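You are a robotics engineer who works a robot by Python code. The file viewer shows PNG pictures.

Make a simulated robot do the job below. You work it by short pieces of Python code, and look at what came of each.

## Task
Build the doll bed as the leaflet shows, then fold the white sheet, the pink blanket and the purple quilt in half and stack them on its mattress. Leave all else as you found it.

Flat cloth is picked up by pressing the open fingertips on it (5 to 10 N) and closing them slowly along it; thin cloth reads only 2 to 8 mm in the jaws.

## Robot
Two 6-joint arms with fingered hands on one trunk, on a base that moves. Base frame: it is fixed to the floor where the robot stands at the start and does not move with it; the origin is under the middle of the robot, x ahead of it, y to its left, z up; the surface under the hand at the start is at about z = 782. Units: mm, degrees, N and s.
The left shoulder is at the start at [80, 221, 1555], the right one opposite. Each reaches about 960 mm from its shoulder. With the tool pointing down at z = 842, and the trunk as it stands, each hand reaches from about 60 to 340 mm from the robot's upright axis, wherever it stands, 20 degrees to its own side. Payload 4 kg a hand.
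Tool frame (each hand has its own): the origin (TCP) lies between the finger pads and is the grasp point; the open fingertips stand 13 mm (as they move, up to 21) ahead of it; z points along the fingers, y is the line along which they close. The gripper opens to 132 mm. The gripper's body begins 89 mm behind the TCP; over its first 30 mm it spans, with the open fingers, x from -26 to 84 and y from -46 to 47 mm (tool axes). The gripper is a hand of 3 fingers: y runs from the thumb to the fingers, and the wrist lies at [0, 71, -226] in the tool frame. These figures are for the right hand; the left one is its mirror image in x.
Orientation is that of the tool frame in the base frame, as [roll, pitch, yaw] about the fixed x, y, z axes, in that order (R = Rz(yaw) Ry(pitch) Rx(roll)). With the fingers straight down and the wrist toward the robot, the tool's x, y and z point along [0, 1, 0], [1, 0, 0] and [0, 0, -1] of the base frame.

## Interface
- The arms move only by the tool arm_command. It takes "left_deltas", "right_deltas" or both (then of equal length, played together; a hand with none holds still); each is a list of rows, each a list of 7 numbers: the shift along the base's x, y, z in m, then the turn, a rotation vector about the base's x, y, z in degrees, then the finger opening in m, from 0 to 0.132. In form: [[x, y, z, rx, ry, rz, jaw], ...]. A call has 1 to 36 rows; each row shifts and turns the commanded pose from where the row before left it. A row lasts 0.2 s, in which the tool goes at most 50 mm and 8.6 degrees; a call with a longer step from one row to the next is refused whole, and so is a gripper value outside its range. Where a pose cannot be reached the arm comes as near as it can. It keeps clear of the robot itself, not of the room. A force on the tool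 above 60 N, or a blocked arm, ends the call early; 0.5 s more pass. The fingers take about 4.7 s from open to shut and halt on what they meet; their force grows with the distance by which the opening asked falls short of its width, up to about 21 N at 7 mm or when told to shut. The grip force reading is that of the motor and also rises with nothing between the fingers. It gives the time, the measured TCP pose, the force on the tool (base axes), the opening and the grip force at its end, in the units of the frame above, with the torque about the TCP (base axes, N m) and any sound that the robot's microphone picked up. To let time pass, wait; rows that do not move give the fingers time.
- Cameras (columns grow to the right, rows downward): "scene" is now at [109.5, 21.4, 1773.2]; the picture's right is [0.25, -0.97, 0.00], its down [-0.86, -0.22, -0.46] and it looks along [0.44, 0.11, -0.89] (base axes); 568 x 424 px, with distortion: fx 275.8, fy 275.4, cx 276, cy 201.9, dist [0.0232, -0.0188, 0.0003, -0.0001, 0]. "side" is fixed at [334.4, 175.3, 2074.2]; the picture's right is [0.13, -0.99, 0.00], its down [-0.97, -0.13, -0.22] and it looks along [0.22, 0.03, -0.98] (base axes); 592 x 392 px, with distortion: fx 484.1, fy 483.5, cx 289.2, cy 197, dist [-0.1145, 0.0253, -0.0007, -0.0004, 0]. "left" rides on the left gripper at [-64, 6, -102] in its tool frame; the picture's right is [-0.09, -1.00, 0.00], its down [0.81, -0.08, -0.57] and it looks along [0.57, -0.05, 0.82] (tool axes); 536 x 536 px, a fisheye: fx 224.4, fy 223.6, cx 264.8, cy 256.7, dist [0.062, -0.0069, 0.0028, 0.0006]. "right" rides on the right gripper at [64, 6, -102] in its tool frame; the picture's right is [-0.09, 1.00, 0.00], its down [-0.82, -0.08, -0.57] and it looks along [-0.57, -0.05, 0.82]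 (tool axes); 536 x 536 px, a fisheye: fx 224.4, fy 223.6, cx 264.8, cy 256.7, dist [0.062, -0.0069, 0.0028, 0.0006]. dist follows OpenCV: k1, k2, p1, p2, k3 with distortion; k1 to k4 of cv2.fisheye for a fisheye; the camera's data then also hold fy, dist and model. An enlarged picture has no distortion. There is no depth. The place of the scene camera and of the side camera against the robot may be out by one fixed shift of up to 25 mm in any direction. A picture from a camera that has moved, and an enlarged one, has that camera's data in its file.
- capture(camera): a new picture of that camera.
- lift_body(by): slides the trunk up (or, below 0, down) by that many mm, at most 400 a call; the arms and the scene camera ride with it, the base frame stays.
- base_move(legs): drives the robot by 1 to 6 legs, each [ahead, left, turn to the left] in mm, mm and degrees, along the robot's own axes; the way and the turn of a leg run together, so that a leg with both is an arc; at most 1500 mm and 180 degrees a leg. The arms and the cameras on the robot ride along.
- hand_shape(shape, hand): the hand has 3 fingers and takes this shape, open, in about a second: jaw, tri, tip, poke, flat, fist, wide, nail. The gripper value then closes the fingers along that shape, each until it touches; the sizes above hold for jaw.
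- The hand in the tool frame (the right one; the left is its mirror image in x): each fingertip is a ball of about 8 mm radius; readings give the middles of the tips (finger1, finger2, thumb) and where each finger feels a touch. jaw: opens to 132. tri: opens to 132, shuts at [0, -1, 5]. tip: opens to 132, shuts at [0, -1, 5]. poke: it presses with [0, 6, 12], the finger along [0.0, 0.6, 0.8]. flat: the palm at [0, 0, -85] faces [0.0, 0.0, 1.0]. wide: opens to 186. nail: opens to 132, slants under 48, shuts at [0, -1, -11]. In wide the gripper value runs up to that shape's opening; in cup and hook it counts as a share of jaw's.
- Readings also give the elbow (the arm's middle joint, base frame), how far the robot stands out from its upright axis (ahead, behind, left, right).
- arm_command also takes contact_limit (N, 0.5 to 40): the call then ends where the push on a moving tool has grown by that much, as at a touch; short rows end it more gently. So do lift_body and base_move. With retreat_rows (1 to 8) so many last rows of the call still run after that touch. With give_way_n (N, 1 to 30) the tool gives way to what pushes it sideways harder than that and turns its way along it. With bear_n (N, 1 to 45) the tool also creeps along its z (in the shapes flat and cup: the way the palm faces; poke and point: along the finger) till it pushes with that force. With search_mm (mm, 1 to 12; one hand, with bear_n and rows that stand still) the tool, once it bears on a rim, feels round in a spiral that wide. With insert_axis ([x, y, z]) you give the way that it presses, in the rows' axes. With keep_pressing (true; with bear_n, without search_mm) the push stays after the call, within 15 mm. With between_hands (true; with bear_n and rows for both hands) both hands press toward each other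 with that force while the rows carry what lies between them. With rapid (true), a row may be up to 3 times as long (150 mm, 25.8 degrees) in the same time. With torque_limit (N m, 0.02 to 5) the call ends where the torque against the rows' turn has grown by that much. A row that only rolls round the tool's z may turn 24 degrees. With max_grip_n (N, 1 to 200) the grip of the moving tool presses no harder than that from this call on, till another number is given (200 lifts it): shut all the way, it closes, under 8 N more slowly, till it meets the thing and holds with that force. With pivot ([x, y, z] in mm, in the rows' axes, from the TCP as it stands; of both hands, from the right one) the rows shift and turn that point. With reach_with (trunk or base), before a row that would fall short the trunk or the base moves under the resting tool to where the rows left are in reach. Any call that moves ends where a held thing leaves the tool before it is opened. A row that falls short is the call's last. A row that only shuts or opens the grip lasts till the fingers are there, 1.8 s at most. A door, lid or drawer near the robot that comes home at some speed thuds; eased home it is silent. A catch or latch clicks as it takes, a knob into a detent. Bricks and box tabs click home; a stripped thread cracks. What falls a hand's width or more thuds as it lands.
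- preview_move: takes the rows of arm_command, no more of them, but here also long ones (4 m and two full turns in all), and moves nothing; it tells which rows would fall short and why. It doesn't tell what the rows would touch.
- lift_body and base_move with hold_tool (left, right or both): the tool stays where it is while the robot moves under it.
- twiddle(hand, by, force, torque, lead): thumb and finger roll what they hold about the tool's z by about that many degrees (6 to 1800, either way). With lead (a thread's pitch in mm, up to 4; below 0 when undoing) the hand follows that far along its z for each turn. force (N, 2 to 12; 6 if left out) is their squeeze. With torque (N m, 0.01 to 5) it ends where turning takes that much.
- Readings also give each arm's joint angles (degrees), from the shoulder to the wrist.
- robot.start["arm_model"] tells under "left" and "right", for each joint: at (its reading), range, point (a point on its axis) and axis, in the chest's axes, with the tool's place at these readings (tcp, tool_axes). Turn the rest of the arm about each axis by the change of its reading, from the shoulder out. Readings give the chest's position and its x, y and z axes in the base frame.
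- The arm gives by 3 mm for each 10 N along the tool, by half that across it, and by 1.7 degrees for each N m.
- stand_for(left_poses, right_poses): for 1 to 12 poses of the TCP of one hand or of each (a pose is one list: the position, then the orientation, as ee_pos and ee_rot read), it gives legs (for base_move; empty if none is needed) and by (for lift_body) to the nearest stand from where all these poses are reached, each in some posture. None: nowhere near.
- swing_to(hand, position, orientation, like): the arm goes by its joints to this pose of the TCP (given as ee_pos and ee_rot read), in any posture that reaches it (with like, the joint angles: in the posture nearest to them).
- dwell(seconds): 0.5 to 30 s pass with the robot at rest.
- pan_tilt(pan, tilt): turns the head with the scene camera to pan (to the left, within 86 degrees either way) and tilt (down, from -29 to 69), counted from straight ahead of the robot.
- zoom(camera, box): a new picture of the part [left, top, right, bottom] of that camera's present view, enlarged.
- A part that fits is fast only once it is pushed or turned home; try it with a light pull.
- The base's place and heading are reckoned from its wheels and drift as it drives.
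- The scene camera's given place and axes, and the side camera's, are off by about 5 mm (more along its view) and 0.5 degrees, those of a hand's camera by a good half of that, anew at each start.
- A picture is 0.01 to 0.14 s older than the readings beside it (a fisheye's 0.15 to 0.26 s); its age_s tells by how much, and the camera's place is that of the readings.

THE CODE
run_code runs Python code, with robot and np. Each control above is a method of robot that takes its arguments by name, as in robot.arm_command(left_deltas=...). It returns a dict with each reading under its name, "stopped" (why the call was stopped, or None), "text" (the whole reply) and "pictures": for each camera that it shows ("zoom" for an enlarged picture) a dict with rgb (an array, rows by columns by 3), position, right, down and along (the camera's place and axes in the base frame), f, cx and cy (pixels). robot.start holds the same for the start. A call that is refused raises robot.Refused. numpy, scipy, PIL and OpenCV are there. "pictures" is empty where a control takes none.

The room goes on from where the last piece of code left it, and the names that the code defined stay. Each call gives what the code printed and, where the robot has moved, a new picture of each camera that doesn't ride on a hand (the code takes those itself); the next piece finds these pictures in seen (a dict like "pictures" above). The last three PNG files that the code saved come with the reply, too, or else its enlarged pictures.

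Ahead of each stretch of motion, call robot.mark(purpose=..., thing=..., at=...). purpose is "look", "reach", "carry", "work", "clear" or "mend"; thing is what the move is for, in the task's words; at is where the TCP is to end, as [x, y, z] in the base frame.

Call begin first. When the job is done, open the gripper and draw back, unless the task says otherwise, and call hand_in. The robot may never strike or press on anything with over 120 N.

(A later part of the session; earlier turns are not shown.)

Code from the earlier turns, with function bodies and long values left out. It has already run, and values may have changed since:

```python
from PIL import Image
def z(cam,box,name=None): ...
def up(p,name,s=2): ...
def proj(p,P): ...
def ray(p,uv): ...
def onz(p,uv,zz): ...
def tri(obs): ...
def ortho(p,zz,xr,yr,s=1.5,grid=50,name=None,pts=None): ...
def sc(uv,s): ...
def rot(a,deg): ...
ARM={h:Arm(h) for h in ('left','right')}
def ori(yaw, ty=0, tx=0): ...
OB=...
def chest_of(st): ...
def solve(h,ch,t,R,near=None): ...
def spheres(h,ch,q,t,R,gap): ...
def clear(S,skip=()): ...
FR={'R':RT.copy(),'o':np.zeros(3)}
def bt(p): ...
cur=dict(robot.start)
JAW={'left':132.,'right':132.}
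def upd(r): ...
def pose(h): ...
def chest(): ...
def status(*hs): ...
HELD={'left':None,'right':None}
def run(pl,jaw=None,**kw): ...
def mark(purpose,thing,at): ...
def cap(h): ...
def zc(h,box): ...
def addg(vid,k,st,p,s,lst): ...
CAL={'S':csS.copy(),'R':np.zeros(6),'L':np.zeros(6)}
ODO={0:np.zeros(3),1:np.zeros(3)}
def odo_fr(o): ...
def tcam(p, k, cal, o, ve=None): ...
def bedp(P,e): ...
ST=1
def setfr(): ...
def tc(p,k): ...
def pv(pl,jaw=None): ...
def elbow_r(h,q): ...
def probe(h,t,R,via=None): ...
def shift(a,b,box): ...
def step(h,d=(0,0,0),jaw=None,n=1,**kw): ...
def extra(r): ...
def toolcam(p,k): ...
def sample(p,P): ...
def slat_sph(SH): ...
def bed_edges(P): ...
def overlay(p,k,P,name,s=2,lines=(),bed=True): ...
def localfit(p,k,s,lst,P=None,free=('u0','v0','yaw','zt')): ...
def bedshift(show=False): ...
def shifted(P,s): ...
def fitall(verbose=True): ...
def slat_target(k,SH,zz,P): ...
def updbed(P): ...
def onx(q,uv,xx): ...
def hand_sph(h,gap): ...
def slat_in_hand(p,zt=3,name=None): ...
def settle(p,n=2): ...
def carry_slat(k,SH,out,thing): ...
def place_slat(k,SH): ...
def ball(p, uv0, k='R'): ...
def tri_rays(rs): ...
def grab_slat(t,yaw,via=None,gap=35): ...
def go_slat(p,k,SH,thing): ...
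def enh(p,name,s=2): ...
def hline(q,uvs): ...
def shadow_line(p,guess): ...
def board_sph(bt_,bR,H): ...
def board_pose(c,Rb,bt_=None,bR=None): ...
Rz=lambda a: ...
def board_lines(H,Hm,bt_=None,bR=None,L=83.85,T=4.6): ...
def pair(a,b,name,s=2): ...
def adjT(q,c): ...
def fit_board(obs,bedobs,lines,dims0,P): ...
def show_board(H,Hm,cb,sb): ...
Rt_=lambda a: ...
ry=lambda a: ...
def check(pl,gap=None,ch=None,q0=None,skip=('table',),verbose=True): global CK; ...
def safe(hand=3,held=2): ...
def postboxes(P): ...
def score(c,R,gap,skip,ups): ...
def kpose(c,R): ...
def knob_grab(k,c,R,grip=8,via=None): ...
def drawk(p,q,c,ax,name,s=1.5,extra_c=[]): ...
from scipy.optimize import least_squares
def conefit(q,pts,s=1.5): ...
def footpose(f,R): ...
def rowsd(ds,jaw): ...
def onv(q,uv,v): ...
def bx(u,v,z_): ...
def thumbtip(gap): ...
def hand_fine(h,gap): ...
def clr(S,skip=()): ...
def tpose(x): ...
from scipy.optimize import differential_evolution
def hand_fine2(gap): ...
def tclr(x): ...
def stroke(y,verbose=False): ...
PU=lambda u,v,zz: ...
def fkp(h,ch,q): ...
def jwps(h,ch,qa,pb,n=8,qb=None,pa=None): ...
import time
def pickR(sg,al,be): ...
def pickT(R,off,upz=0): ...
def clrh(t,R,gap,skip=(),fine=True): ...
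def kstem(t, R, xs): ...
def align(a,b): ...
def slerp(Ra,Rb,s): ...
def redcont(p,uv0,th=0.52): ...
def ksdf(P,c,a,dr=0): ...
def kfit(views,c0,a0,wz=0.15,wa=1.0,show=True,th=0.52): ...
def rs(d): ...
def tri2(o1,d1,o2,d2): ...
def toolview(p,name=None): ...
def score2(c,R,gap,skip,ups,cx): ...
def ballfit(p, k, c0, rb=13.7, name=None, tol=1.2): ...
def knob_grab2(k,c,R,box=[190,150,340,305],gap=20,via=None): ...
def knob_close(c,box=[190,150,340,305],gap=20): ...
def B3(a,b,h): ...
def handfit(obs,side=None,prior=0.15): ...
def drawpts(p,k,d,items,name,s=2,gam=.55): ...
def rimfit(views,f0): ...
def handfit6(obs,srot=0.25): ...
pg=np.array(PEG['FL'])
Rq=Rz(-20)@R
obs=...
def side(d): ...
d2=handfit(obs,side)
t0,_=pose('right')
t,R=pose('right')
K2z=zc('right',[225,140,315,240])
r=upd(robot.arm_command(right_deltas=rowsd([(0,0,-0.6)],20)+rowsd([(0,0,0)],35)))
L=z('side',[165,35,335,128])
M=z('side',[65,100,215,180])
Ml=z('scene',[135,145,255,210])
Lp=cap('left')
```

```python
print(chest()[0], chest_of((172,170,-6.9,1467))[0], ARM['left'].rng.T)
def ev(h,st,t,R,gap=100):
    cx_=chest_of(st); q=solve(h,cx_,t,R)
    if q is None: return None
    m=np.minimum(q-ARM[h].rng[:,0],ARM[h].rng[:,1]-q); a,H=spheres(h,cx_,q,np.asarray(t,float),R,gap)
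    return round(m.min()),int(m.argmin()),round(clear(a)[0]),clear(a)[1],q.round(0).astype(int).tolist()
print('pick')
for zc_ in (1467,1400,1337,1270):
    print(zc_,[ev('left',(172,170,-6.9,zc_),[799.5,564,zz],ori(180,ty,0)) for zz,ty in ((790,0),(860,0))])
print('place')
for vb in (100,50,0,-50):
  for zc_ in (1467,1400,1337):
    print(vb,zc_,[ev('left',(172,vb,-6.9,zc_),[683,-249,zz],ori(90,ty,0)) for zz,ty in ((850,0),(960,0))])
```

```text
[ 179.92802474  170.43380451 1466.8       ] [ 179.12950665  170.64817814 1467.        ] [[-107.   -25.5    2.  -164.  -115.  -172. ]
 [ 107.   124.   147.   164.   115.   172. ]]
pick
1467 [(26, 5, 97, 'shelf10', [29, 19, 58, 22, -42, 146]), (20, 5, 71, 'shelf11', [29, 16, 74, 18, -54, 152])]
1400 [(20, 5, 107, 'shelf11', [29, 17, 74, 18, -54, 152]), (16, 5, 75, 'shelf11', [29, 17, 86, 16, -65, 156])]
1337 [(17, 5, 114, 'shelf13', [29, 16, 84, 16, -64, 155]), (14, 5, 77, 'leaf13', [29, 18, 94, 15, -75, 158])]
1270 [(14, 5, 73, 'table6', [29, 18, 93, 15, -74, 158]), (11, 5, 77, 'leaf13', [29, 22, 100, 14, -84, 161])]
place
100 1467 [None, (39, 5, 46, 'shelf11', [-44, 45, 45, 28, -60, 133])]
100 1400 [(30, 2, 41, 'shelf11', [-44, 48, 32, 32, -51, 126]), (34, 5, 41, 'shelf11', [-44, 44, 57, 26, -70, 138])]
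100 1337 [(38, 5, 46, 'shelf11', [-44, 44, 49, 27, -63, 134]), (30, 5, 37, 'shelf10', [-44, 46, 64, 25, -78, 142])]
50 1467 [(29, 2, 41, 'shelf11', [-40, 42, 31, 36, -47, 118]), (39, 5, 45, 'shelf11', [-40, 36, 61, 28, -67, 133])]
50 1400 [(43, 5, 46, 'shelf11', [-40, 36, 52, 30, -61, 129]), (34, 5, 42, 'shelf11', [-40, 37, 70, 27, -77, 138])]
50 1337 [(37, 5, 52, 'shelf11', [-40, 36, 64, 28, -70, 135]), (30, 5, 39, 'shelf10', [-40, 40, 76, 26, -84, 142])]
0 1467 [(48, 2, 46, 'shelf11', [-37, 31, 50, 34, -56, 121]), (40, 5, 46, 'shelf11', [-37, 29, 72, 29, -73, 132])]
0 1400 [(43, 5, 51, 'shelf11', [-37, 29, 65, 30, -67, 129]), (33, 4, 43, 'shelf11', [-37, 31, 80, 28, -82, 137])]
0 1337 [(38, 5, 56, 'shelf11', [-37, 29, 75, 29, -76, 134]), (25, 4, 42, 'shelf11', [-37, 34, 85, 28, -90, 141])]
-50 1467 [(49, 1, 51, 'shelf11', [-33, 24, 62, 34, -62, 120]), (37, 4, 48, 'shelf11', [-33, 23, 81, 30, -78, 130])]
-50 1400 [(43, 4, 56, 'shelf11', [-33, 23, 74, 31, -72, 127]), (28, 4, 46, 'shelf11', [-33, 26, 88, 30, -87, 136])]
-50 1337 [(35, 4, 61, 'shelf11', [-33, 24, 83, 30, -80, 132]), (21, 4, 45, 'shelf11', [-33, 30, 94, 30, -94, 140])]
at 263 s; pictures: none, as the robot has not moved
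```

```python
print({k:OB[k].round(0).tolist() for k in ('shelf','leaf','lwall','ldoor','back')})
def ev2(st,PL,PR,gap=(20,20),skip=('table',),near=(None,None)):
    cx_=chest_of(st); out=[]; SS=[]
    for h,(t,R),g,nr in zip(('left','right'),(PL,PR),gap,near):
        q=solve(h,cx_,t,R,nr)
        if q is None: return None
        m=np.minimum(q-ARM[h].rng[:,0],ARM[h].rng[:,1]-q); a,H=spheres(h,cx_,q,np.asarray(t,float),R,g); SS.append(np.vstack([a,H]))
        ca=clear(a); chd=clear(H,skip); out.append((round(m.min()),int(m.argmin()),round(ca[0]),ca[1],round(chd[0]),chd[1],int(q[5])))
    a,b=SS; d=np.linalg.norm(a[:,None,:3]-b[None,:,:3],axis=2)-a[:,None,3]-b[None,:,3]
    return out[0],out[1],round(d.min())
OBm={k:OB.pop(k) for k in ('matt','pillow')}
print('WHITE pick')
for vb in (400,450):
  for zc_ in (1467,1380):
    for yl,yr in ((0,0),(0,180)):
        print(vb,zc_,yl,yr,ev2((172,vb,-6.9,zc_),([552,712,797],ori(yl,7,0)),([552,508,797],ori(yr,0,0)),(60,60)), ori(yl,7,0)[:,2].round(2))
print('BED')
for vb in (50,0,-50):
  for zc_ in (1467,1540):
    for yl,yr in ((-90,-90),(-90,90),(90,90)):
        print(vb,zc_,yl,yr)
        for v_,z_ in ((-184,868),(-313,1000),(-184,1000),(-313,868)):
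            print('    ',v_,z_,ev2((172,vb,-6.9,zc_),([747,v_,z_],ori(yl,0,0)),([543,v_,z_],ori(yr,0,0))))
```

```text
{'shelf': [[693.0, -71.0, 1122.0], [920.0, 432.0, 1138.0]], 'leaf': [[715.0, -35.0, 1138.0], [920.0, 440.0, 1750.0]], 'lwall': [[-900.0, 772.0, 0.0], [2000.0, 1500.0, 3000.0]], 'ldoor': [[-900.0, 752.0, 0.0], [380.0, 1500.0, 3000.0]], 'back': [[913.0, -2000.0, 0.0], [2000.0, 2000.0, 3000.0]]}
WHITE pick
400 1467 0 0 ((-7, 4, 30, 'lwall12', 24, 'lwall29', -13), (9, 4, 97, 'shelf13', 136, 'shelf8', 40), 20) [ 0.    0.12 -0.99]
400 1467 0 180 ((-7, 4, 30, 'lwall12', 24, 'lwall29', -13), (33, 1, 187, 'table12', 201, 'shelf9', -115), 49) [ 0.    0.12 -0.99]
400 1380 0 0 ((-21, 4, 31, 'lwall12', 24, 'lwall29', -19), (-6, 4, 98, 'shelf13', 136, 'shelf8', 49), 20) [ 0.    0.12 -0.99]
400 1380 0 180 ((-21, 4, 31, 'lwall12', 24, 'lwall29', -19), (32, 1, 159, 'table7', 201, 'shelf9', -124), 48) [ 0.    0.12 -0.99]
450 1467 0 0 ((-9, 4, 12, 'ldoor4', 24, 'lwall29', -4), (4, 4, 96, 'shelf13', 136, 'shelf8', 38), 20) [ 0.    0.12 -0.99]
450 1467 0 180 ((-9, 4, 12, 'ldoor4', 24, 'lwall29', -4), (27, 1, 188, 'table12', 201, 'shelf9', -120), 60) [ 0.    0.12 -0.99]
450 1380 0 0 ((-23, 4, 12, 'ldoor4', 24, 'lwall29', -8), (-11, 4, 97, 'shelf13', 136, 'shelf8', 46), 20) [ 0.    0.12 -0.99]
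450 1380 0 180 ((-23, 4, 12, 'ldoor4', 24, 'lwall29', -8), (26, 1, 158, 'table7', 201, 'shelf9', -129), 60) [ 0.    0.12 -0.99]
BED
50 1467 -90 -90
     -184 868 None
     -313 1000 None
     -184 1000 None
     -313 868 None
50 1467 -90 90
     -184 868 None
     -313 1000 None
     -184 1000 None
     -313 868 None
50 1467 90 90
     -184 868 ((35, 2, -28, 'shelf11', 5, 'railL11', 113), (12, 4, 109, 'kNL11', 5, 'railL11', -85), 46)
     -313 1000 None
     -184 1000 ((38, 4, 0, 'leaf11', 51, 'shelf8', 128), (-5, 4, 127, 'shelf12', 65, 'kNL11', -101), 37)
     -313 868 None
50 1540 -90 -90
     -184 868 None
     -313 1000 None
     -184 1000 None
     -313 868 None
50 1540 -90 90
     -184 868 None
     -313 1000 None
     -184 1000 None
     -313 868 None
50 1540 90 90
     -184 868 None
     -313 1000 None
     -184 1000 ((48, 4, -1, 'leaf11', 51, 'shelf8', 121), (5, 4, 129, 'shelf12', 65, 'kNL11', -92), 35)
     -313 868 None
0 1467 -90 -90
     -184 868 None
     -313 1000 None
     -184 1000 ((-2, 4, 86, 'shelf8', 66, 'shelf1', -53), (0, 4, 86, 'rdoor5', 72, 'kNL23', 106), 32)
     -313 868 None
0 1467 -90 90
     -184 868 None
     -313 1000 None
     -184 1000 ((-2, 4, 86, 'shelf8', 66, 'shelf1', -53), (-10, 4, 95, 'rdoor5', 65, 'kNL11', -95), -54)
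     -313 868 None
0 1467 90 90
     -184 868 ((49, 2, -22, 'shelf11', 5, 'railL11', 113), (7, 4, 85, 'rdoor5', 5, 'railL11', -78), 28)
     -313 1000 ((42, 2, 78, 'shelf8', 57, 'rwall27', 128), (4, 4, 86, 'rdoor5', 57, 'rwall27', -111), 48)
     -184 1000 ((33, 4, 3, 'leaf11', 51, 'shelf8', 127), (-10, 4, 95, 'rdoor5', 65, 'kNL11', -95), 29)
     -313 868 None
0 1540 -90 -90
     -184 868 None
     -313 1000 None
     -184 1000 None
     -313 868 None
0 1540 -90 90
     -184 868 None
     -313 1000 None
     -184 1000 None
     -313 868 None
0 1540 90 90
     -184 868 None
     -313 1000 None
     -184 1000 ((43, 4, 2, 'leaf11', 51, 'shelf8', 120), (-1, 4, 87, 'rdoor5', 65, 'kNL11', -85), 23)
     -313 868 None
-50 1467 -90 -90
     -184 868 None
     -313 1000 None
     -184 1000 ((-7, 4, 79, 'shelf8', 66, 'shelf1', -61), (6, 4, 36, 'rdoor5', 72, 'kNL23', 113), 14)
     -313 868 None
-50 1467 -90 90
     -184 868 None
     -313 1000 None
     -184 1000 ((-7, 4, 79, 'shelf8', 66, 'shelf1', -61), (-14, 4, 57, 'rdoor0', 65, 'kNL11', -90), -55)
     -313 868 None
-50 1467 90 90
     -184 868 ((46, 4, -17, 'shelf11', 5, 'railL11', 112), (2, 4, 45, 'rdoor5', 5, 'railL11', -72), 13)
     -313 1000 ((42, 4, 73, 'shelf8', 57, 'rwall27', 128), (-1, 4, 36, 'rdoor5', 57, 'rwall27', -105), 41)
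     -184 1000 ((28, 4, 7, 'leaf11', 51, 'shelf8', 125), (-14, 4, 57, 'rdoor0', 65, 'kNL11', -90), 21)
     -313 868 ((17, 2, 58, 'shelf9', 5, 'railR23', 107), (15, 4, 33, 'rdoor5', 5, 'railR23', -89), 60)
-50 1540 -90 -90
     -184 868 None
     -313 1000 None
     -184 1000 ((4, 4, 102, 'leaf8', 66, 'shelf1', -52), (15, 4, 34, 'rdoor5', 72, 'kNL23', 104), 32)
     -313 868 None
-50 1540 -90 90
     -184 868 None
     -313 1000 None
     -184 1000 ((4, 4, 102, 'leaf8', 66, 'shelf1', -52), (-5, 4, 48, 'rdoor5', 65, 'kNL11', -79), -55)
     -313 868 None
-50 1540 90 90
     -184 868 ((37, 2, -26, 'shelf11', 5, 'railL11', 100), (12, 4, 48, 'rdoor5', 5, 'railL11', -64), 36)
     -313 1000 ((43, 2, 96, 'shelf9', 57, 'rwall27', 121), (8, 4, 34, 'rdoor5', 57, 'rwall27', -95), 43)
     -184 1000 ((38, 4, 6, 'leaf11', 51, 'shelf8', 118), (-5, 4, 48, 'rdoor5', 65, 'kNL11', -79), 11)
     -313 868 None
at 263 s; pictures: none, as the robot has not moved
```

```python
Sb_=z('side',[180,270,380,392]); up(Sb_,'z1.png',2); Cb_=z('scene',[160,270,400,400]); up(Cb_,'z2.png',2)
print(cur['stands out'],cur['robot x, y, heading'],bt([158.4,190,0]))
```

```text
[760.0, 290.0, 530.0, 360.0] [158.4, 190.0, -0.1] [178.77625674 170.06852315   0.        ]
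at 263 s; pictures: z1.png, z2.png
```

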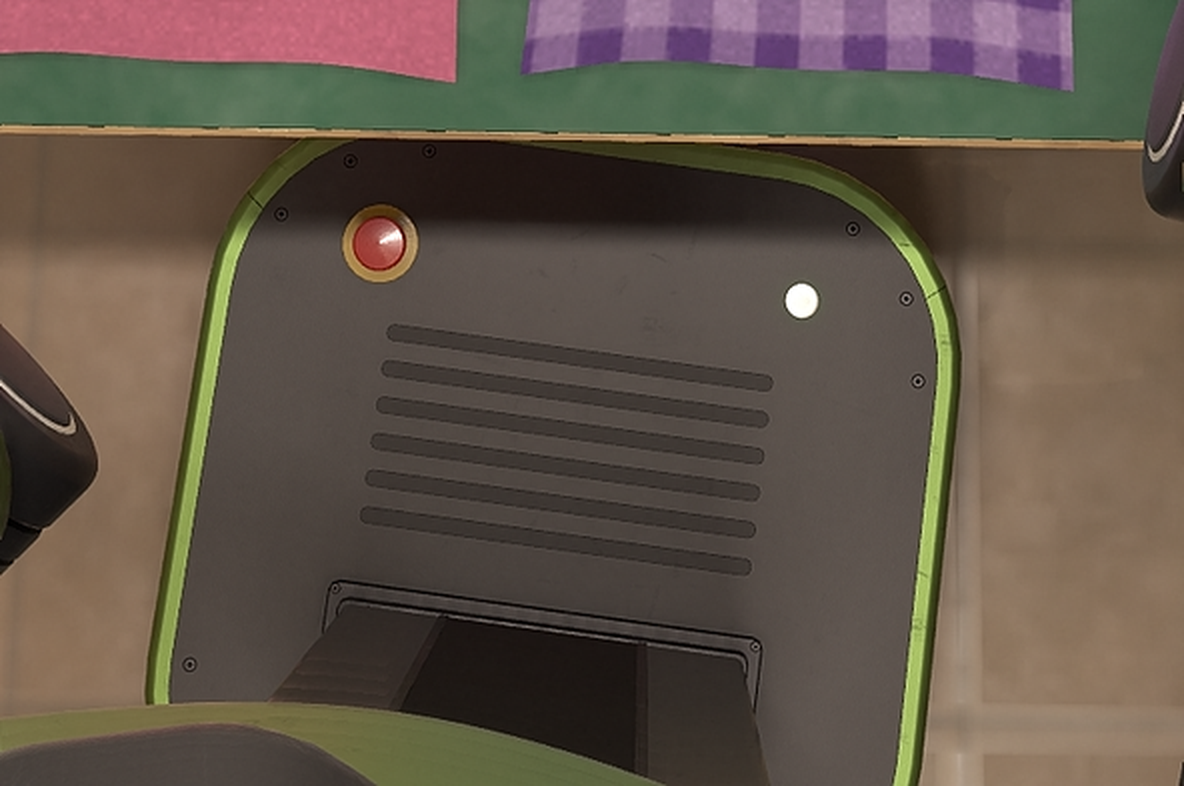

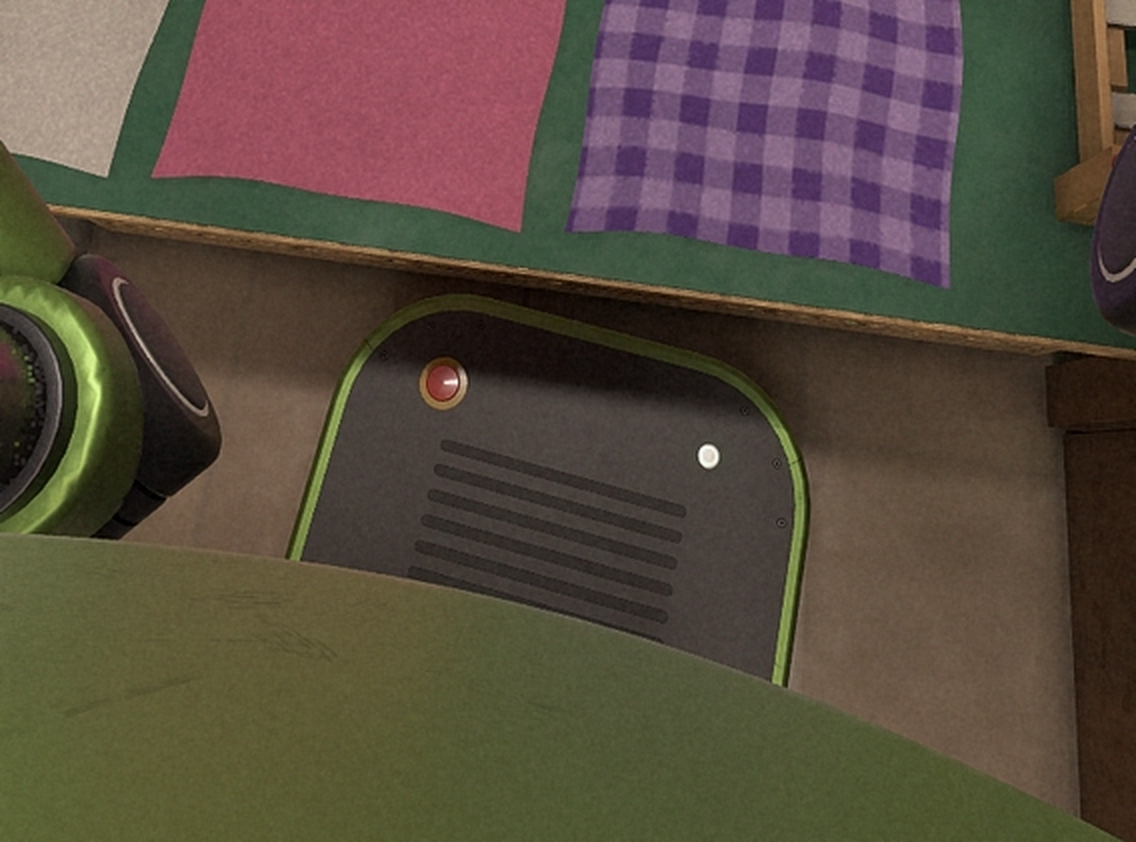

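```python
X,e_=tri([(tc(Sb_,'S'),sc((801,300),2)),(tc(Cb_,'C'),sc((708,456),2))]); print(X,e_)
qs=tc(Sb_,'S'); Rb=rot([0,0,1],-6.9); cb0=np.array([178.8,170.07,0])
for uv in [(146,690),(215,250),(250,185),(305,140),(790,152),(880,195),(940,270),(960,340),(920,780)]: print((Rb.T@(onz(qs,sc(uv,2),X[2]-10)-cb0)).round(0))
qc=tc(Cb_,'C')
for uv in [(470,294),(600,322),(1047,420),(1063,432),(1078,800)]: print(uv,onz(qc,sc(uv,2),X[2]).round(0),onz(qc,sc(uv,2),0).round(0))
print(robot.start['text'][:1500])
```

```text
[310.93987458  18.81453609 221.33908741] [1.1, 1.1]
[-143.  242.  211.]
[128. 245. 211.]
[172. 229. 211.]
[205. 198. 211.]
[ 241. -117.  211.]
[ 221. -179.  211.]
[ 179. -223.  211.]
[ 138. -240.  211.]
[-130. -245.  211.]
(470, 294) [431. 279. 221.] [454. 297.   0.]
(600, 322) [422. 140. 221.] [443. 137.   0.]
(1047, 420) [ 388. -316.  221.] [ 405. -388.    0.]
(1063, 432) [ 379. -332.  221.] [ 395. -406.    0.]
(1078, 800) [  79. -331.  221.] [  49. -405.    0.]
t: 0.0
left_ee_pos: [442.6, 593.8, 931.4]
left_ee_rot: [-180.0, 0.0, 90.0]
left_force: [0.0, 0.0, 0.0]
left_ft_torque: [0.0, 0.0, 0.0]
left_finger_gap: 131.8
left_grasp_force: 0.1
left_shape: jaw
left_fingertips: [[-12.2, 74.0, 4.4], [11.6, 74.1, 4.5], [-0.3, -74.9, 4.7]]
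left_joint angles: [40.8, 33.9, 0.0, 44.4, -26.3, -108.7, -42.5]
left_elbow: [262.0, 378.0, 1265.0]
right_ee_pos: [563.8, -62.2, 931.9]
right_ee_rot: [180.0, 0.1, 90.0]
right_force: [0.0, 0.0, 0.0]
right_ft_torque: [0.0, 0.0, 0.0]
right_finger_gap: 131.8
right_grasp_force: 0.0
right_shape: jaw
right_fingertips: [[12.0, 74.0, 4.5], [-12.7, 73.8, 5.1], [0.4, -75.1, 4.3]]
right_joint angles: [-15.9, 35.3, 0.0, 42.0, 11.3, -115.7, 17.2]
right_elbow: [318.0, -153.0, 1271.0]
trunk travel left (down, up): [-808.0, 32.0]
robot x, y, heading: [-2.5, 0.8, 0.2]
stands out: [700.0, 290.0, 650.0, 310.0]
chest position: [4.7, 2.4, 1555.2]
chest axes: [[1.0, 0.0, -0.003], [0.0, 1.0, -0.0015], [0.003, 0.0015, 1.0]]
head pan, tilt: [14.2, 62.7]
at 263 s; pictures: none, as the robot has not moved
```

```python
OB['mattB']=bx((500,837),(-329.5,-168.5),(839,858.5)); OB['pillowB']=bx((789,827),(-302,-196),(858,886))
def umax(th): a=np.radians(th); return 430-(126*np.cos(a)+130*abs(np.sin(a))+115)
def Rbed(yaw,lu,lv):
    # yaw=+-90; lu: lean of the hand's body toward the robot, lv: toward the left
    return rot([1,0,0],-lv)@rot([0,1,0],-lu)@ori(yaw,0,0)
print(Rbed(90,20,0)[:,2].round(2),Rbed(90,0,20)[:,2].round(2))
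def sc2(e):
    if e is None: return -100
    return min(min(x[0]*2,x[2]-10,x[4]*2+6) for x in e[:2]) if e[2]>=0 and False else min(min(min(x[0]*2,x[2]-8,x[4]*3) for x in e[:2]),e[2]-5)
def bedcost(y,yl,yr,far,verbose=False):
    th,vb,du,zc_=y[:4]; st=(umax(th)-du,vb,th,zc_); ul,ur=(747,543) if far=='L' else (543,747); out=[]
    for (v_,z_),k in (((-317,978),4),((-206,878),8)):
        e=ev2(st,([ul,v_,z_],Rbed(yl,y[k],y[k+1])),([ur,v_,z_],Rbed(yr,y[k+2],y[k+3])),gap=(6,6)); out.append(e)
    if verbose: print(np.round(st),np.round(y[4:]),*out,sep='\n   ')
    return -min(min(sc2(e) for e in out),30)+0.25*(max(abs(y[4]),abs(y[8]))+max(abs(y[6]),abs(y[10])))+0.15*abs(th+7)
bnds=[(-45,0),(-60,150),(0,80),(1350,1580)]+[(-10,30),(-10,45)]*2+[(-10,30),(22,45)]*2
t0_=time.time()
for yl,yr,far in ((-90,-90,'L'),(-90,90,'L'),(90,90,'L'),(90,-90,'L'),(90,90,'R')):
    r=differential_evolution(bedcost,bnds,args=(yl,yr,far),seed=1,maxiter=28,popsize=5,polish=False); print(yl,yr,far,round(r.fun,1),round(time.time()-t0_)); bedcost(r.x,yl,yr,far,True)
```

```text
[ 0.34  0.   -0.94] [ 0.   -0.34 -0.94]
-90 -90 L -7.0 7
[ 156.  -34.   -9. 1526.]
   [-2. 32. -4. 27.  1. 24.  5. 25.]
   ((19, 2, 97, 'leaf7', 77, 'kFR11', -48), (6, 4, 49, 'rdoor5', 52, 'kNR17', 94), 29)
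   ((23, 2, 19, 'shelf10', 3, 'mattB23', -48), (18, 1, 48, 'rdoor5', 3, 'mattB23', 102), 39)
-90 90 L -3.7 14
[ 138.  -51.  -13. 1560.]
   [-2. 39.  1.  6.  5. 26. -0. 31.]
   ((27, 2, 92, 'leaf9', 77, 'kFR11', -53), (13, 4, 36, 'rdoor5', 51, 'kNR11', -88), 48)
   ((23, 2, 22, 'shelf10', 3, 'mattB23', -47), (5, 4, 51, 'rdoor0', 2, 'mattB17', -51), 62)
90 90 L -6.1 22
[ 150.   64.  -19. 1409.]
   [ 0.  9. -0. 27.  0. 26.  1. 24.]
   ((42, 5, 27, 'shelf9', 64, 'rwall27', 129), (13, 4, 119, 'shelf12', 48, 'kNR11', -112), 13)
   ((50, 1, 16, 'shelf13', 3, 'mattB11', 105), (5, 4, 84, 'kNL10', 3, 'mattB11', -90), 28)
90 -90 L -5.5 31
[ 145.  -25.   -7. 1500.]
   [ 0. 13. -1. 35.  1. 31.  1. 31.]
   ((39, 2, 48, 'shelf10', 67, 'rwall27', 109), (4, 4, 62, 'rdoor5', 53, 'kNR17', 94), 65)
   ((32, 2, 15, 'shelf10', 2, 'mattB11', 72), (22, 1, 66, 'rdoor5', 2, 'mattB23', 107), 68)
90 90 R 2.4 40
[ 126.  121.   -8. 1478.]
   [-1.  8. 20. 43.  1. 37.  3. 28.]
   ((32, 5, 144, 'rdoor13', 51, 'kNR11', 140), (42, 4, 18, 'shelf13', 56, 'shelf8', -74), 15)
   ((40, 1, 111, 'kNL12', 1, 'mattB11', 86), (27, 2, 12, 'shelf11', 2, 'mattB11', -64), 11)
at 263 s; pictures: none, as the robot has not moved
```

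```python
def bedcost(y,yl,yr,far,verbose=False):
    th,vb,du,zc_=y[:4]; st=(umax(th)-du,vb,th,zc_); ul,ur=(747,543) if far=='L' else (543,747); out=[]
    for (v_,z_),k in (((-317,978),4),((-206,878),8)):
        e=ev2(st,([ul,v_,z_],Rbed(yl,y[k],y[k+1])),([ur,v_,z_],Rbed(yr,y[k+2],y[k+3])),gap=(6,6),skip=('table','mattB','pillowB','railL','ledgeL')); out.append(e)
    if verbose: print(np.round(st),np.round(y[4:]),*out,sep='\n   ')
    return -min(min(sc2(e) for e in out),35)+0.4*(max(abs(y[4]),abs(y[8]))+max(abs(y[6]),abs(y[10])))+0.1*abs(th+7)
for yl,yr,far in ((-90,-90,'L'),(-90,90,'L'),(90,90,'L'),(90,-90,'L')):
    r=differential_evolution(bedcost,bnds,args=(yl,yr,far),seed=1,maxiter=45,popsize=5,polish=False); print(yl,yr,far,round(r.fun,1)); bedcost(r.x,yl,yr,far,True)
def pickcost(y,yl,yr,vl,vr,verbose=False):
    th,vb,du,zc_,ll=y; st=(umax(th)-du,vb,th,zc_); out=[]
    for u_,z_ in ((552,797),(535,930)):
        out.append(ev2(st,([u_,vl,z_],rot([1,0,0],ll)@ori(yl)),([u_,vr,z_],ori(yr)),gap=(50,50)))
    if verbose: print(np.round(st),round(ll),*out,sep='\n   ')
    return -min(min(sc2(e) for e in out),35)+1.0*abs(ll)+0.1*abs(th+7)
for yl,yr in ((0,0),(0,180),(180,0),(180,180)):
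    r=differential_evolution(pickcost,[(-20,25),(250,440),(0,150),(1300,1580),(0,20)],args=(yl,yr,712,508),seed=1,maxiter=25,popsize=6,polish=False); print('pick',yl,yr,round(r.fun,1)); pickcost(r.x,yl,yr,712,508,True)
```

```text
-90 -90 L -22.5
[  90.  -33.  -17. 1549.]
   [ 6. 41. 11. 27. 15. 24. 14. 24.]
   ((27, 2, 91, 'shelf10', 77, 'kFR11', -47), (22, 4, 46, 'rdoor5', 50, 'kNR17', 83), 49)
   ((22, 2, 44, 'shelf11', 22, 'sl323', -36), (29, 1, 61, 'rdoor5', 16, 'kNL0', 92), 41)
-90 90 L -22.7
[ 122.  118.  -35. 1548.]
   [12. 40.  3. -7. 19. 24. -1. 30.]
   ((28, 2, 86, 'shelf10', 77, 'kFR11', -28), (31, 4, 82, 'rdoor13', 48, 'rwall1', -108), 59)
   ((19, 2, 42, 'shelf11', 22, 'sl323', -19), (26, 4, 111, 'kNL12', 15, 'kNL6', -61), 50)
90 90 L -30.7
[ 132.  121.  -30. 1482.]
   [ 3.  4.  1. -0.  3. 43.  2. 24.]
   ((26, 2, 69, 'shelf9', 59, 'rwall27', 123), (22, 4, 108, 'rdoor13', 52, 'kNR11', -114), 69)
   ((38, 2, 52, 'shelf10', 15, 'kFL6', 64), (21, 4, 105, 'kNL11', 18, 'kNL6', -81), 65)
90 -90 L -30.9
[  79.  -49.  -38. 1518.]
   [ 1. 15.  1. 36.  1. 45. -2. 30.]
   ((47, 4, 43, 'shelf10', 70, 'rwall27', 110), (18, 4, 52, 'rdoor5', 52, 'kNR17', 93), 58)
   ((32, 2, 49, 'shelf10', 13, 'kFL6', 58), (38, 4, 62, 'rdoor0', 21, 'sl023', 101), 71)
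pick 0 0 23.1
[ 150.  406.   15. 1580.]
   1
   ((13, 2, -1, 'ldoor4', 10, 'lwall29', -5), (26, 2, 84, 'shelf11', 136, 'shelf8', 32), 30)
   ((-10, 4, 6, 'lwall12', 10, 'lwall29', -10), (0, 4, 60, 'shelf13', 95, 'shelf8', 48), 30)
pick 0 180 17.9
[ 147.  322.    8. 1580.]
   0
   ((22, 2, 4, 'lwall12', 9, 'lwall29', -15), (20, 2, 186, 'table12', 201, 'shelf9', -80), 68)
   ((-8, 4, 5, 'lwall12', 9, 'lwall29', -25), (36, 1, 188, 'shelf13', 144, 'shelf1', -109), 37)
pick 180 0 14.4
[ 149.  357.   16. 1559.]
   14
   ((4, 5, 58, 'lwall12', 1, 'lwall6', 167), (20, 2, 81, 'shelf11', 136, 'shelf8', 35), 37)
   ((9, 5, 58, 'lwall12', 1, 'lwall6', 163), (1, 4, 60, 'shelf13', 95, 'shelf8', 53), 37)
pick 180 180 -6.9
[  73.  348.   -7. 1465.]
   17
   ((13, 5, 69, 'lwall12', 8, 'lwall6', 158), (45, 2, 187, 'table12', 201, 'shelf9', -114), 33)
   ((13, 1, 69, 'lwall12', 8, 'lwall6', 156), (41, 4, 188, 'shelf13', 144, 'shelf1', -129), 29)
at 263 s; pictures: none, as the robot has not moved
```

```python
ZC=1550; STB=(122,110,-35,ZC)
mb,pb_=OB.pop('mattB'),OB.pop('pillowB')
print('mattress',[ev('left',STB,[u_,-249,zz],ori(90,0,0)) for u_,zz in ((683,850),(683,950),(600,950))])
print('mattress',[ev('left',(122,60,-35,ZC),[u_,-249,zz],ori(90,0,0)) for u_,zz in ((683,850),(683,950),(600,950))])
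OB['mattB'],OB['pillowB']=mb,pb_
def pickcost(y,vl,vr,verbose=False,ll=0):
    th,vb,du=y; st=(umax(th)-du,vb,th,ZC); out=[]
    out.append(ev2(st,([552,vl,795],rot([1,0,0],ll)@ori(0)),([552,vr,795],ori(180)),gap=(50,50)))
    out.append(ev2(st,([520,vl-20,930],rot([0,1,0],-22)@rot([1,0,0],ll)@ori(0)),([520,vr-20,930],ori(180)),gap=(6,6)))
    if verbose: print(np.round(st),*out,sep='\n   ')
    return -min(min(sc2(e) for e in out),26)+0.1*abs(th+35)+0.02*abs(vb-110)
for nm,vl,vr,ll in (('white',715,503,6),('pink',435,220,0),('purple',145,-60,0)):
    r=differential_evolution(lambda y:pickcost(y,vl,vr,ll=ll),[(-40,25),(60,440),(0,120)],seed=1,maxiter=20,popsize=6,polish=False); print(nm,round(r.fun,1)); pickcost(r.x,vl,vr,True,ll)
pickcost([-35,110,umax(-35)-122],145,-60,True)
```

```text
mattress [None, (44, 5, 44, 'shelf11', [-14, 30, 54, 30, -56, 128]), (33, 5, 90, 'shelf12', [-21, 20, 70, 25, -58, 139])]
mattress [(34, 2, 42, 'shelf11', [-10, 31, 36, 41, -44, 111]), (45, 5, 45, 'shelf11', [-10, 23, 66, 31, -62, 127]), (35, 5, 90, 'shelf12', [-18, 13, 80, 26, -62, 137])]
white -9.0
[ 173.  305.   -4. 1550.]
   ((13, 4, 24, 'lwall12', 19, 'lwall29', -21), (15, 2, 184, 'table12', 201, 'shelf9', -81), 42)
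   ((9, 4, 46, 'lwall12', 39, 'lwall29', -32), (37, 1, 196, 'shelf13', 147, 'shelf1', -111), 37)
pink -10.4
[ 131.  109.  -19. 1550.]
   ((9, 4, 82, 'shelf13', 120, 'shelf8', -22), (13, 2, 177, 'shelf13', 178, 'rack26', -90), 69)
   ((6, 1, 144, 'shelf13', 165, 'shelf8', -31), (37, 1, 193, 'shelf13', 139, 'shelf1', -126), 68)
purple -21.4
[ 132.  339.  -35. 1550.]
   ((22, 4, 80, 'shelf11', 120, 'shelf8', 41), (36, 5, 65, 'kNL13', 32, 'kNL6', 135), 70)
   ((13, 4, 138, 'shelf12', 165, 'shelf8', 65), (25, 5, 183, 'kNL13', 40, 'kNL13', 147), 76)
[ 122.  110.  -35. 1550.]
   ((7, 4, 81, 'shelf13', 120, 'shelf8', 17), (8, 5, 71, 'kNL13', 32, 'kNL6', -163), 70)
   ((1, 1, 143, 'shelf12', 165, 'shelf8', 34), (-1, 5, 189, 'kNL13', 40, 'kNL13', -172), 76)
at 263 s; pictures: none, as the robot has not moved
```

```python
def gup(p,name,s=2,gam=.6,stretch=False):
    a=p['rgb'].astype(float)
    if stretch: lo,hi=np.percentile(a,2),np.percentile(a,98); a=np.clip((a-lo)/(hi-lo),0,1)*255
    Image.fromarray((255*(a/255.)**gam).astype('uint8')).resize((a.shape[1]*s,a.shape[0]*s),Image.BICUBIC).save(name)
Wl=zc('left',[370,35,450,115]); gup(Wl,'z1.png',2,1,True)
Ws=z('side',[0,30,110,125]); gup(Ws,'z2.png',2,1,True)
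Lz=zc('left',[105,55,325,275]); ortho(tc(Lz,'L'),785,(385,715),(460,780),s=3,grid=20,name='z3.png')
```

```text
at 263 s; pictures: z1.png, z2.png, z3.png
```

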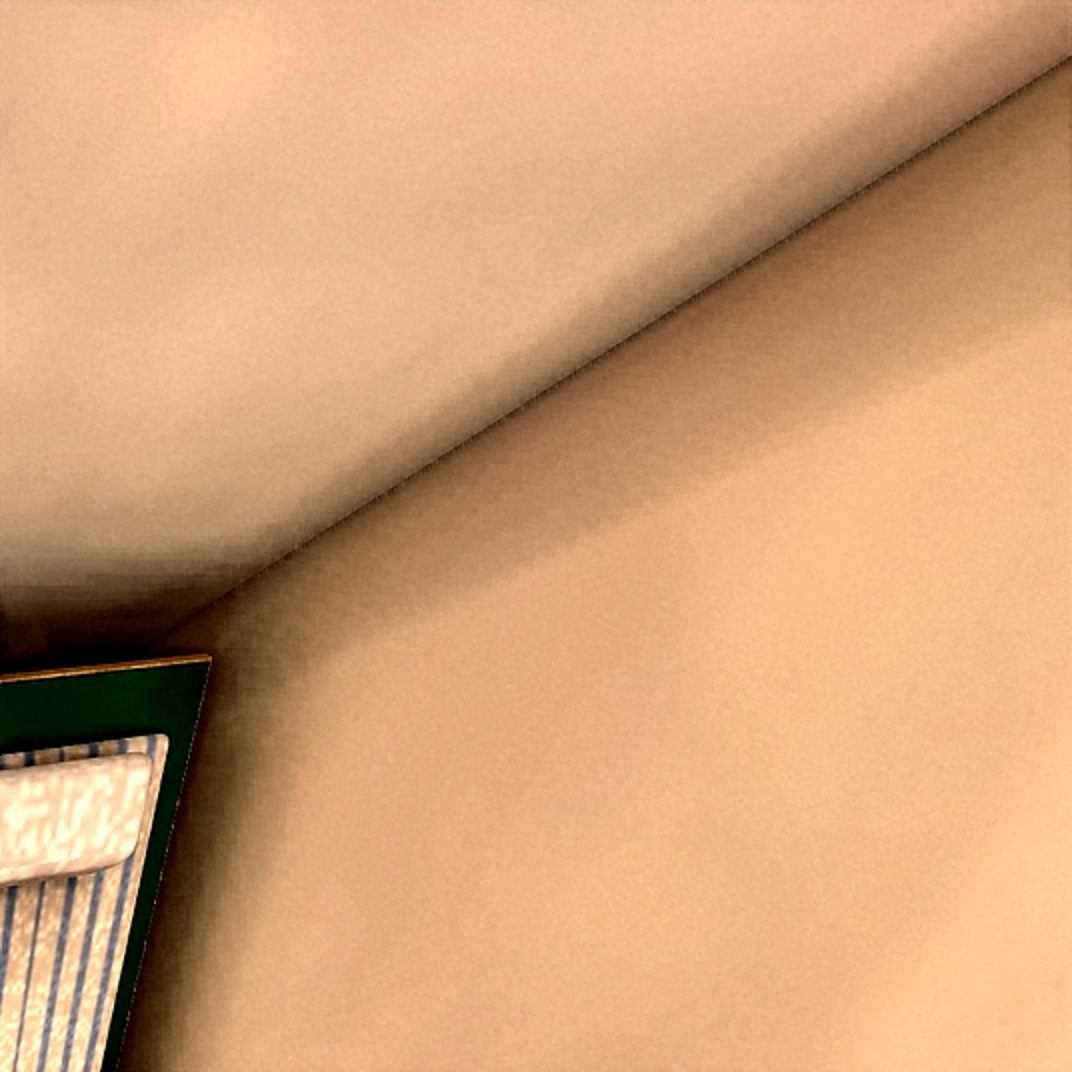

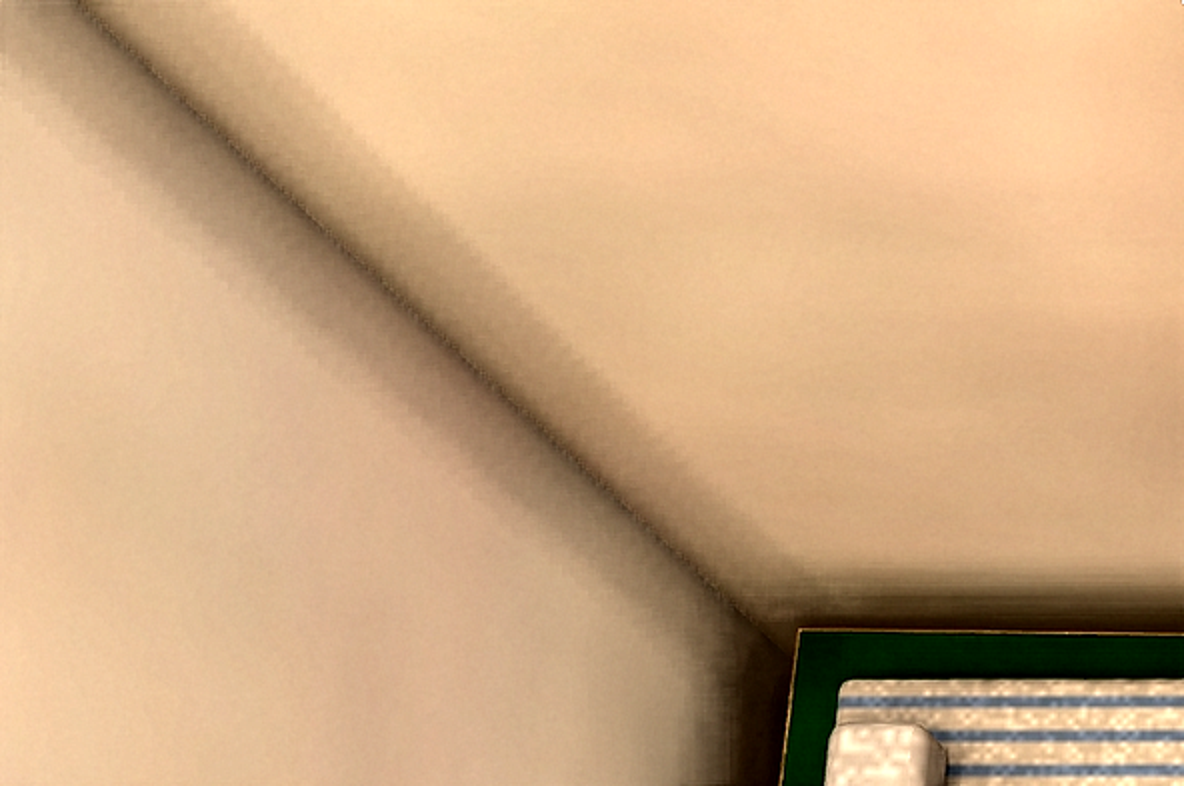

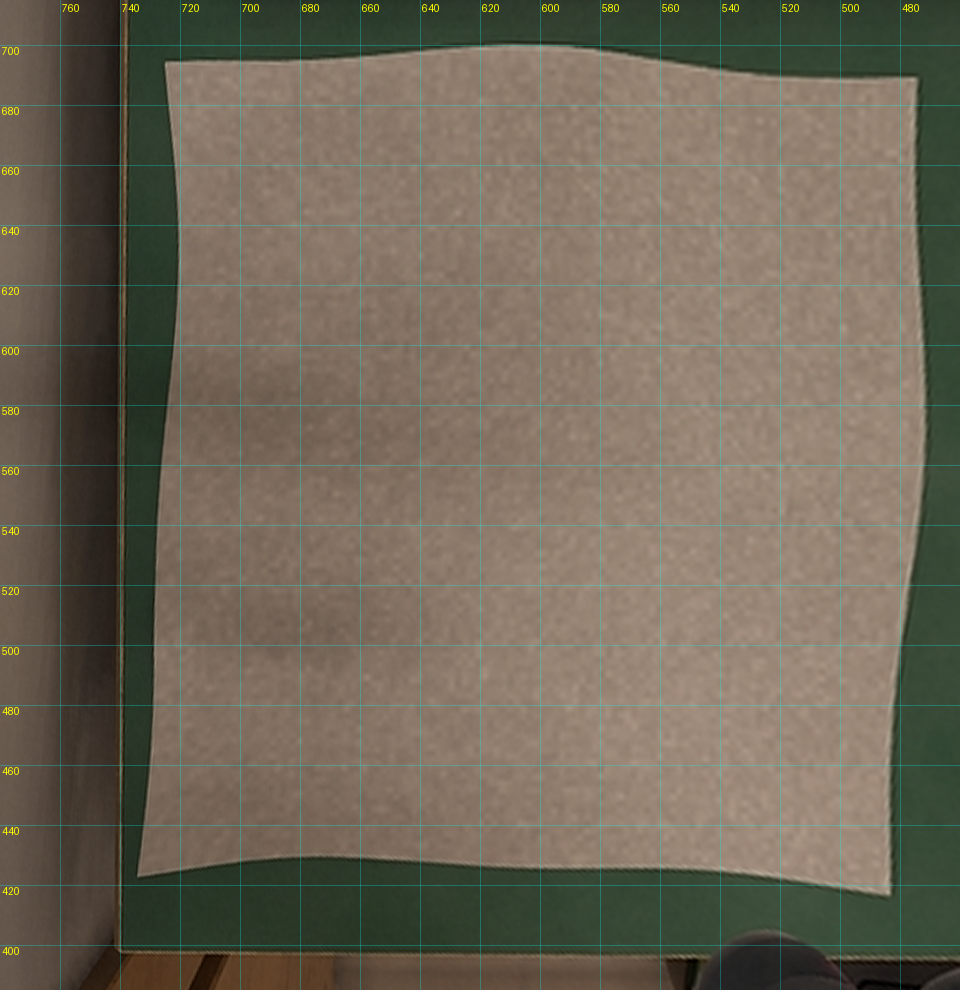

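```python
Sa_=z('side',[60,165,275,290]); Sb2=z('side',[255,165,400,290])
ortho(tc(Sa_,'S'),785.5,(385,715),(180,760),s=2,grid=20,name='z1.png'); ortho(tc(Sb2,'S'),785.5,(385,715),(-110,200),s=3,grid=20,name='z2.png')
Lz2=zc('left',[150,200,330,400]); ortho(tc(Lz2,'L'),785.5,(385,715),(-110,500),s=2,grid=20,name='z3.png')
```

```text
at 263 s; pictures: z1.png, z2.png, z3.png
```

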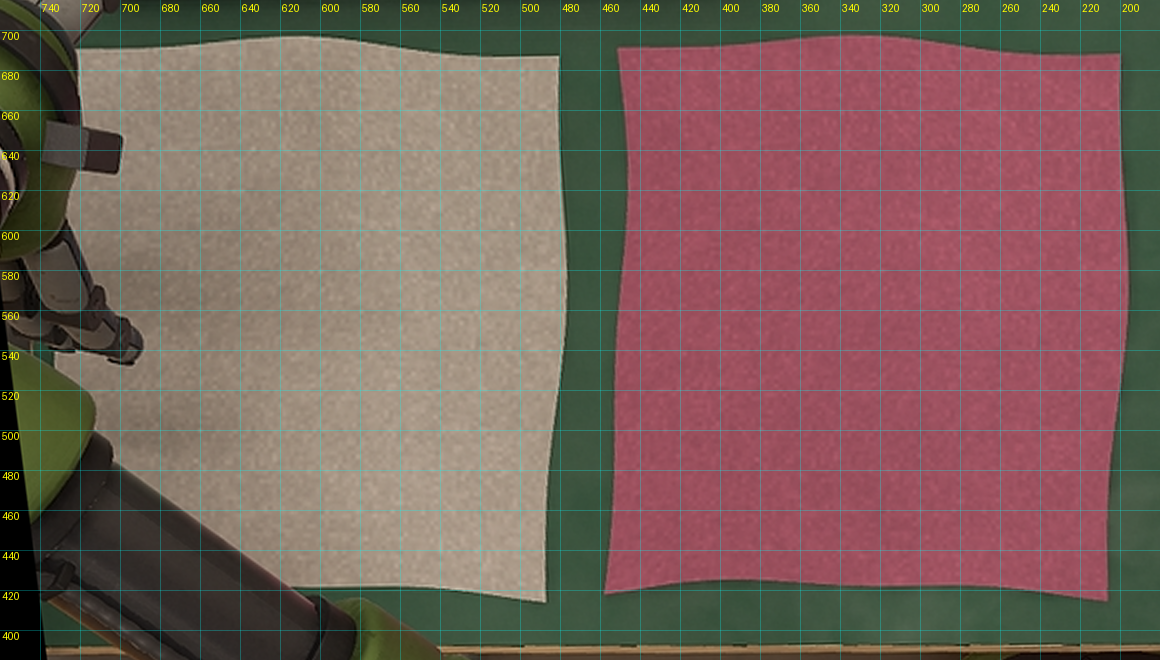

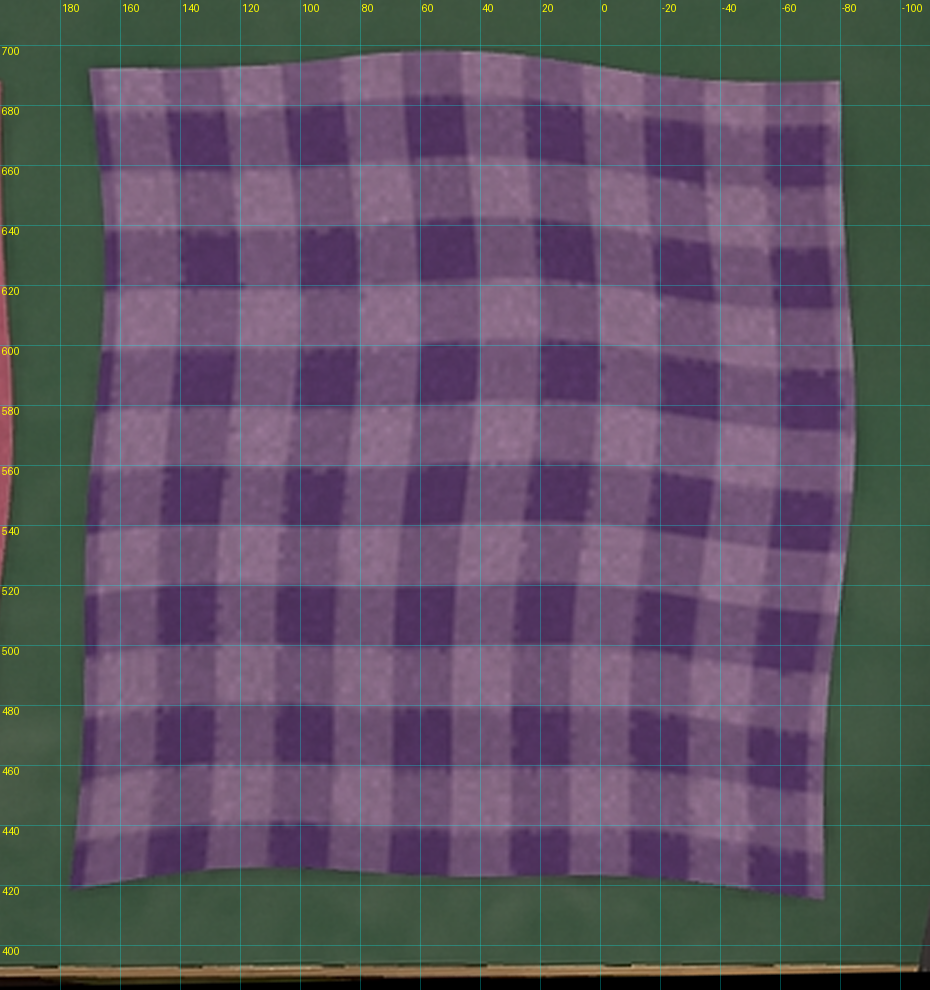

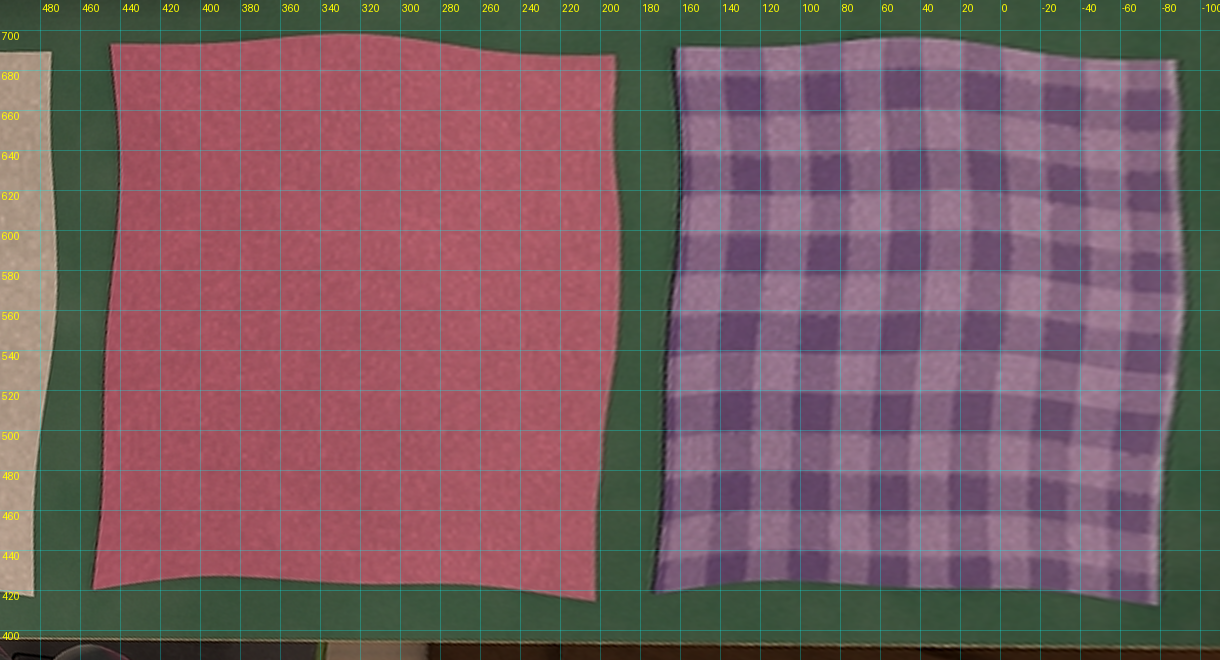

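```python
prs=[((686.7,480.7),(689.3,474.3),Lz,785),((413.8,487.3),(416.7,483.2),Lz,785),((691.1,731.7),(694.5,725.2),Lz,785),((417.5,738.5),(422.7,734.3),Lz,785),
((691.2,451.2),(693.3,444.8),Lz2,785.5),((688.3,200.2),(687.5,192.3),Lz2,785.5),((414.5,206.2),(414.3,202),Lz2,785.5),((418,457.7),(420.5,453.7),Lz2,785.5),
((692.2,170),(691.5,162.5),Lz2,785.5),((688.2,-79.8),(685,-88),Lz2,785.5),((415.5,-74.5),(412.5,-79.2),Lz2,785.5),((418.8,176.3),(418.5,173.5),Lz2,785.5)]
CAL['L']=np.zeros(6); dat=[(p_,np.array([*a,785.8]),proj(tc(p_,'L'),[*b,zz])) for a,b,p_,zz in prs]
def rs(x):
    return np.concatenate([(proj(tcam(p_,'L',x,ODO[ST]),P)-uv)/p_['f']/0.0012 for p_,P,uv in dat]+[x[:3]/3,x[3:]/0.4])
r=least_squares(rs,np.zeros(6),x_scale=[1,1,1,.1,.1,.1]); CAL['L']=r.x; print(r.x.round(2),r.fun.round(1))
def vplane(q,uvs):
    D=np.array([ray(q,sc(u,2))[:2] for u in uvs]); D/=np.linalg.norm(D,axis=1)[:,None]; print(np.degrees(np.arctan2(D[:,1],D[:,0])).round(2)); return q['position'][:2],D.mean(0)
o1,e1=vplane(tc(Wl,'L'),[(1070,57),(740,266),(440,459),(215,602)]); o2,e2=vplane(tc(Ws,'S'),[(75,3),(280,190),(500,390),(700,572)])
s_=np.linalg.solve(np.c_[e1,-e2],o2-o1); print('corner',o1+e1*s_[0])
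print('table corner',onz(tc(Wl,'L'),sc((211,656),2),784.3),onz(tc(Ws,'S'),sc((798,629),2),784.3))
```

```text
[-3.65  2.83 -1.65 -0.25 -0.22 -0.46] [-0.9  0.2 -1.3 -0.6  1.9  0.1 -0.4  1.1 -0.7 -0.1  0.8 -1.2 -0.2 -0.6
 -0.7 -0.8  0.4 -0.4  0.9  0.3  0.1  0.2  0.1  1.  -1.2  0.9 -0.6 -0.6
 -0.5 -1.1]
[21.18 21.21 21.14 21.14]
[49.08 49.06 49.03 48.99]
corner [909.14954797 765.73765302]
table corner [904.26531194 746.23943676 784.3       ] [904.88539362 745.96543278 784.3       ]
at 263 s; pictures: none, as the robot has not moved
```

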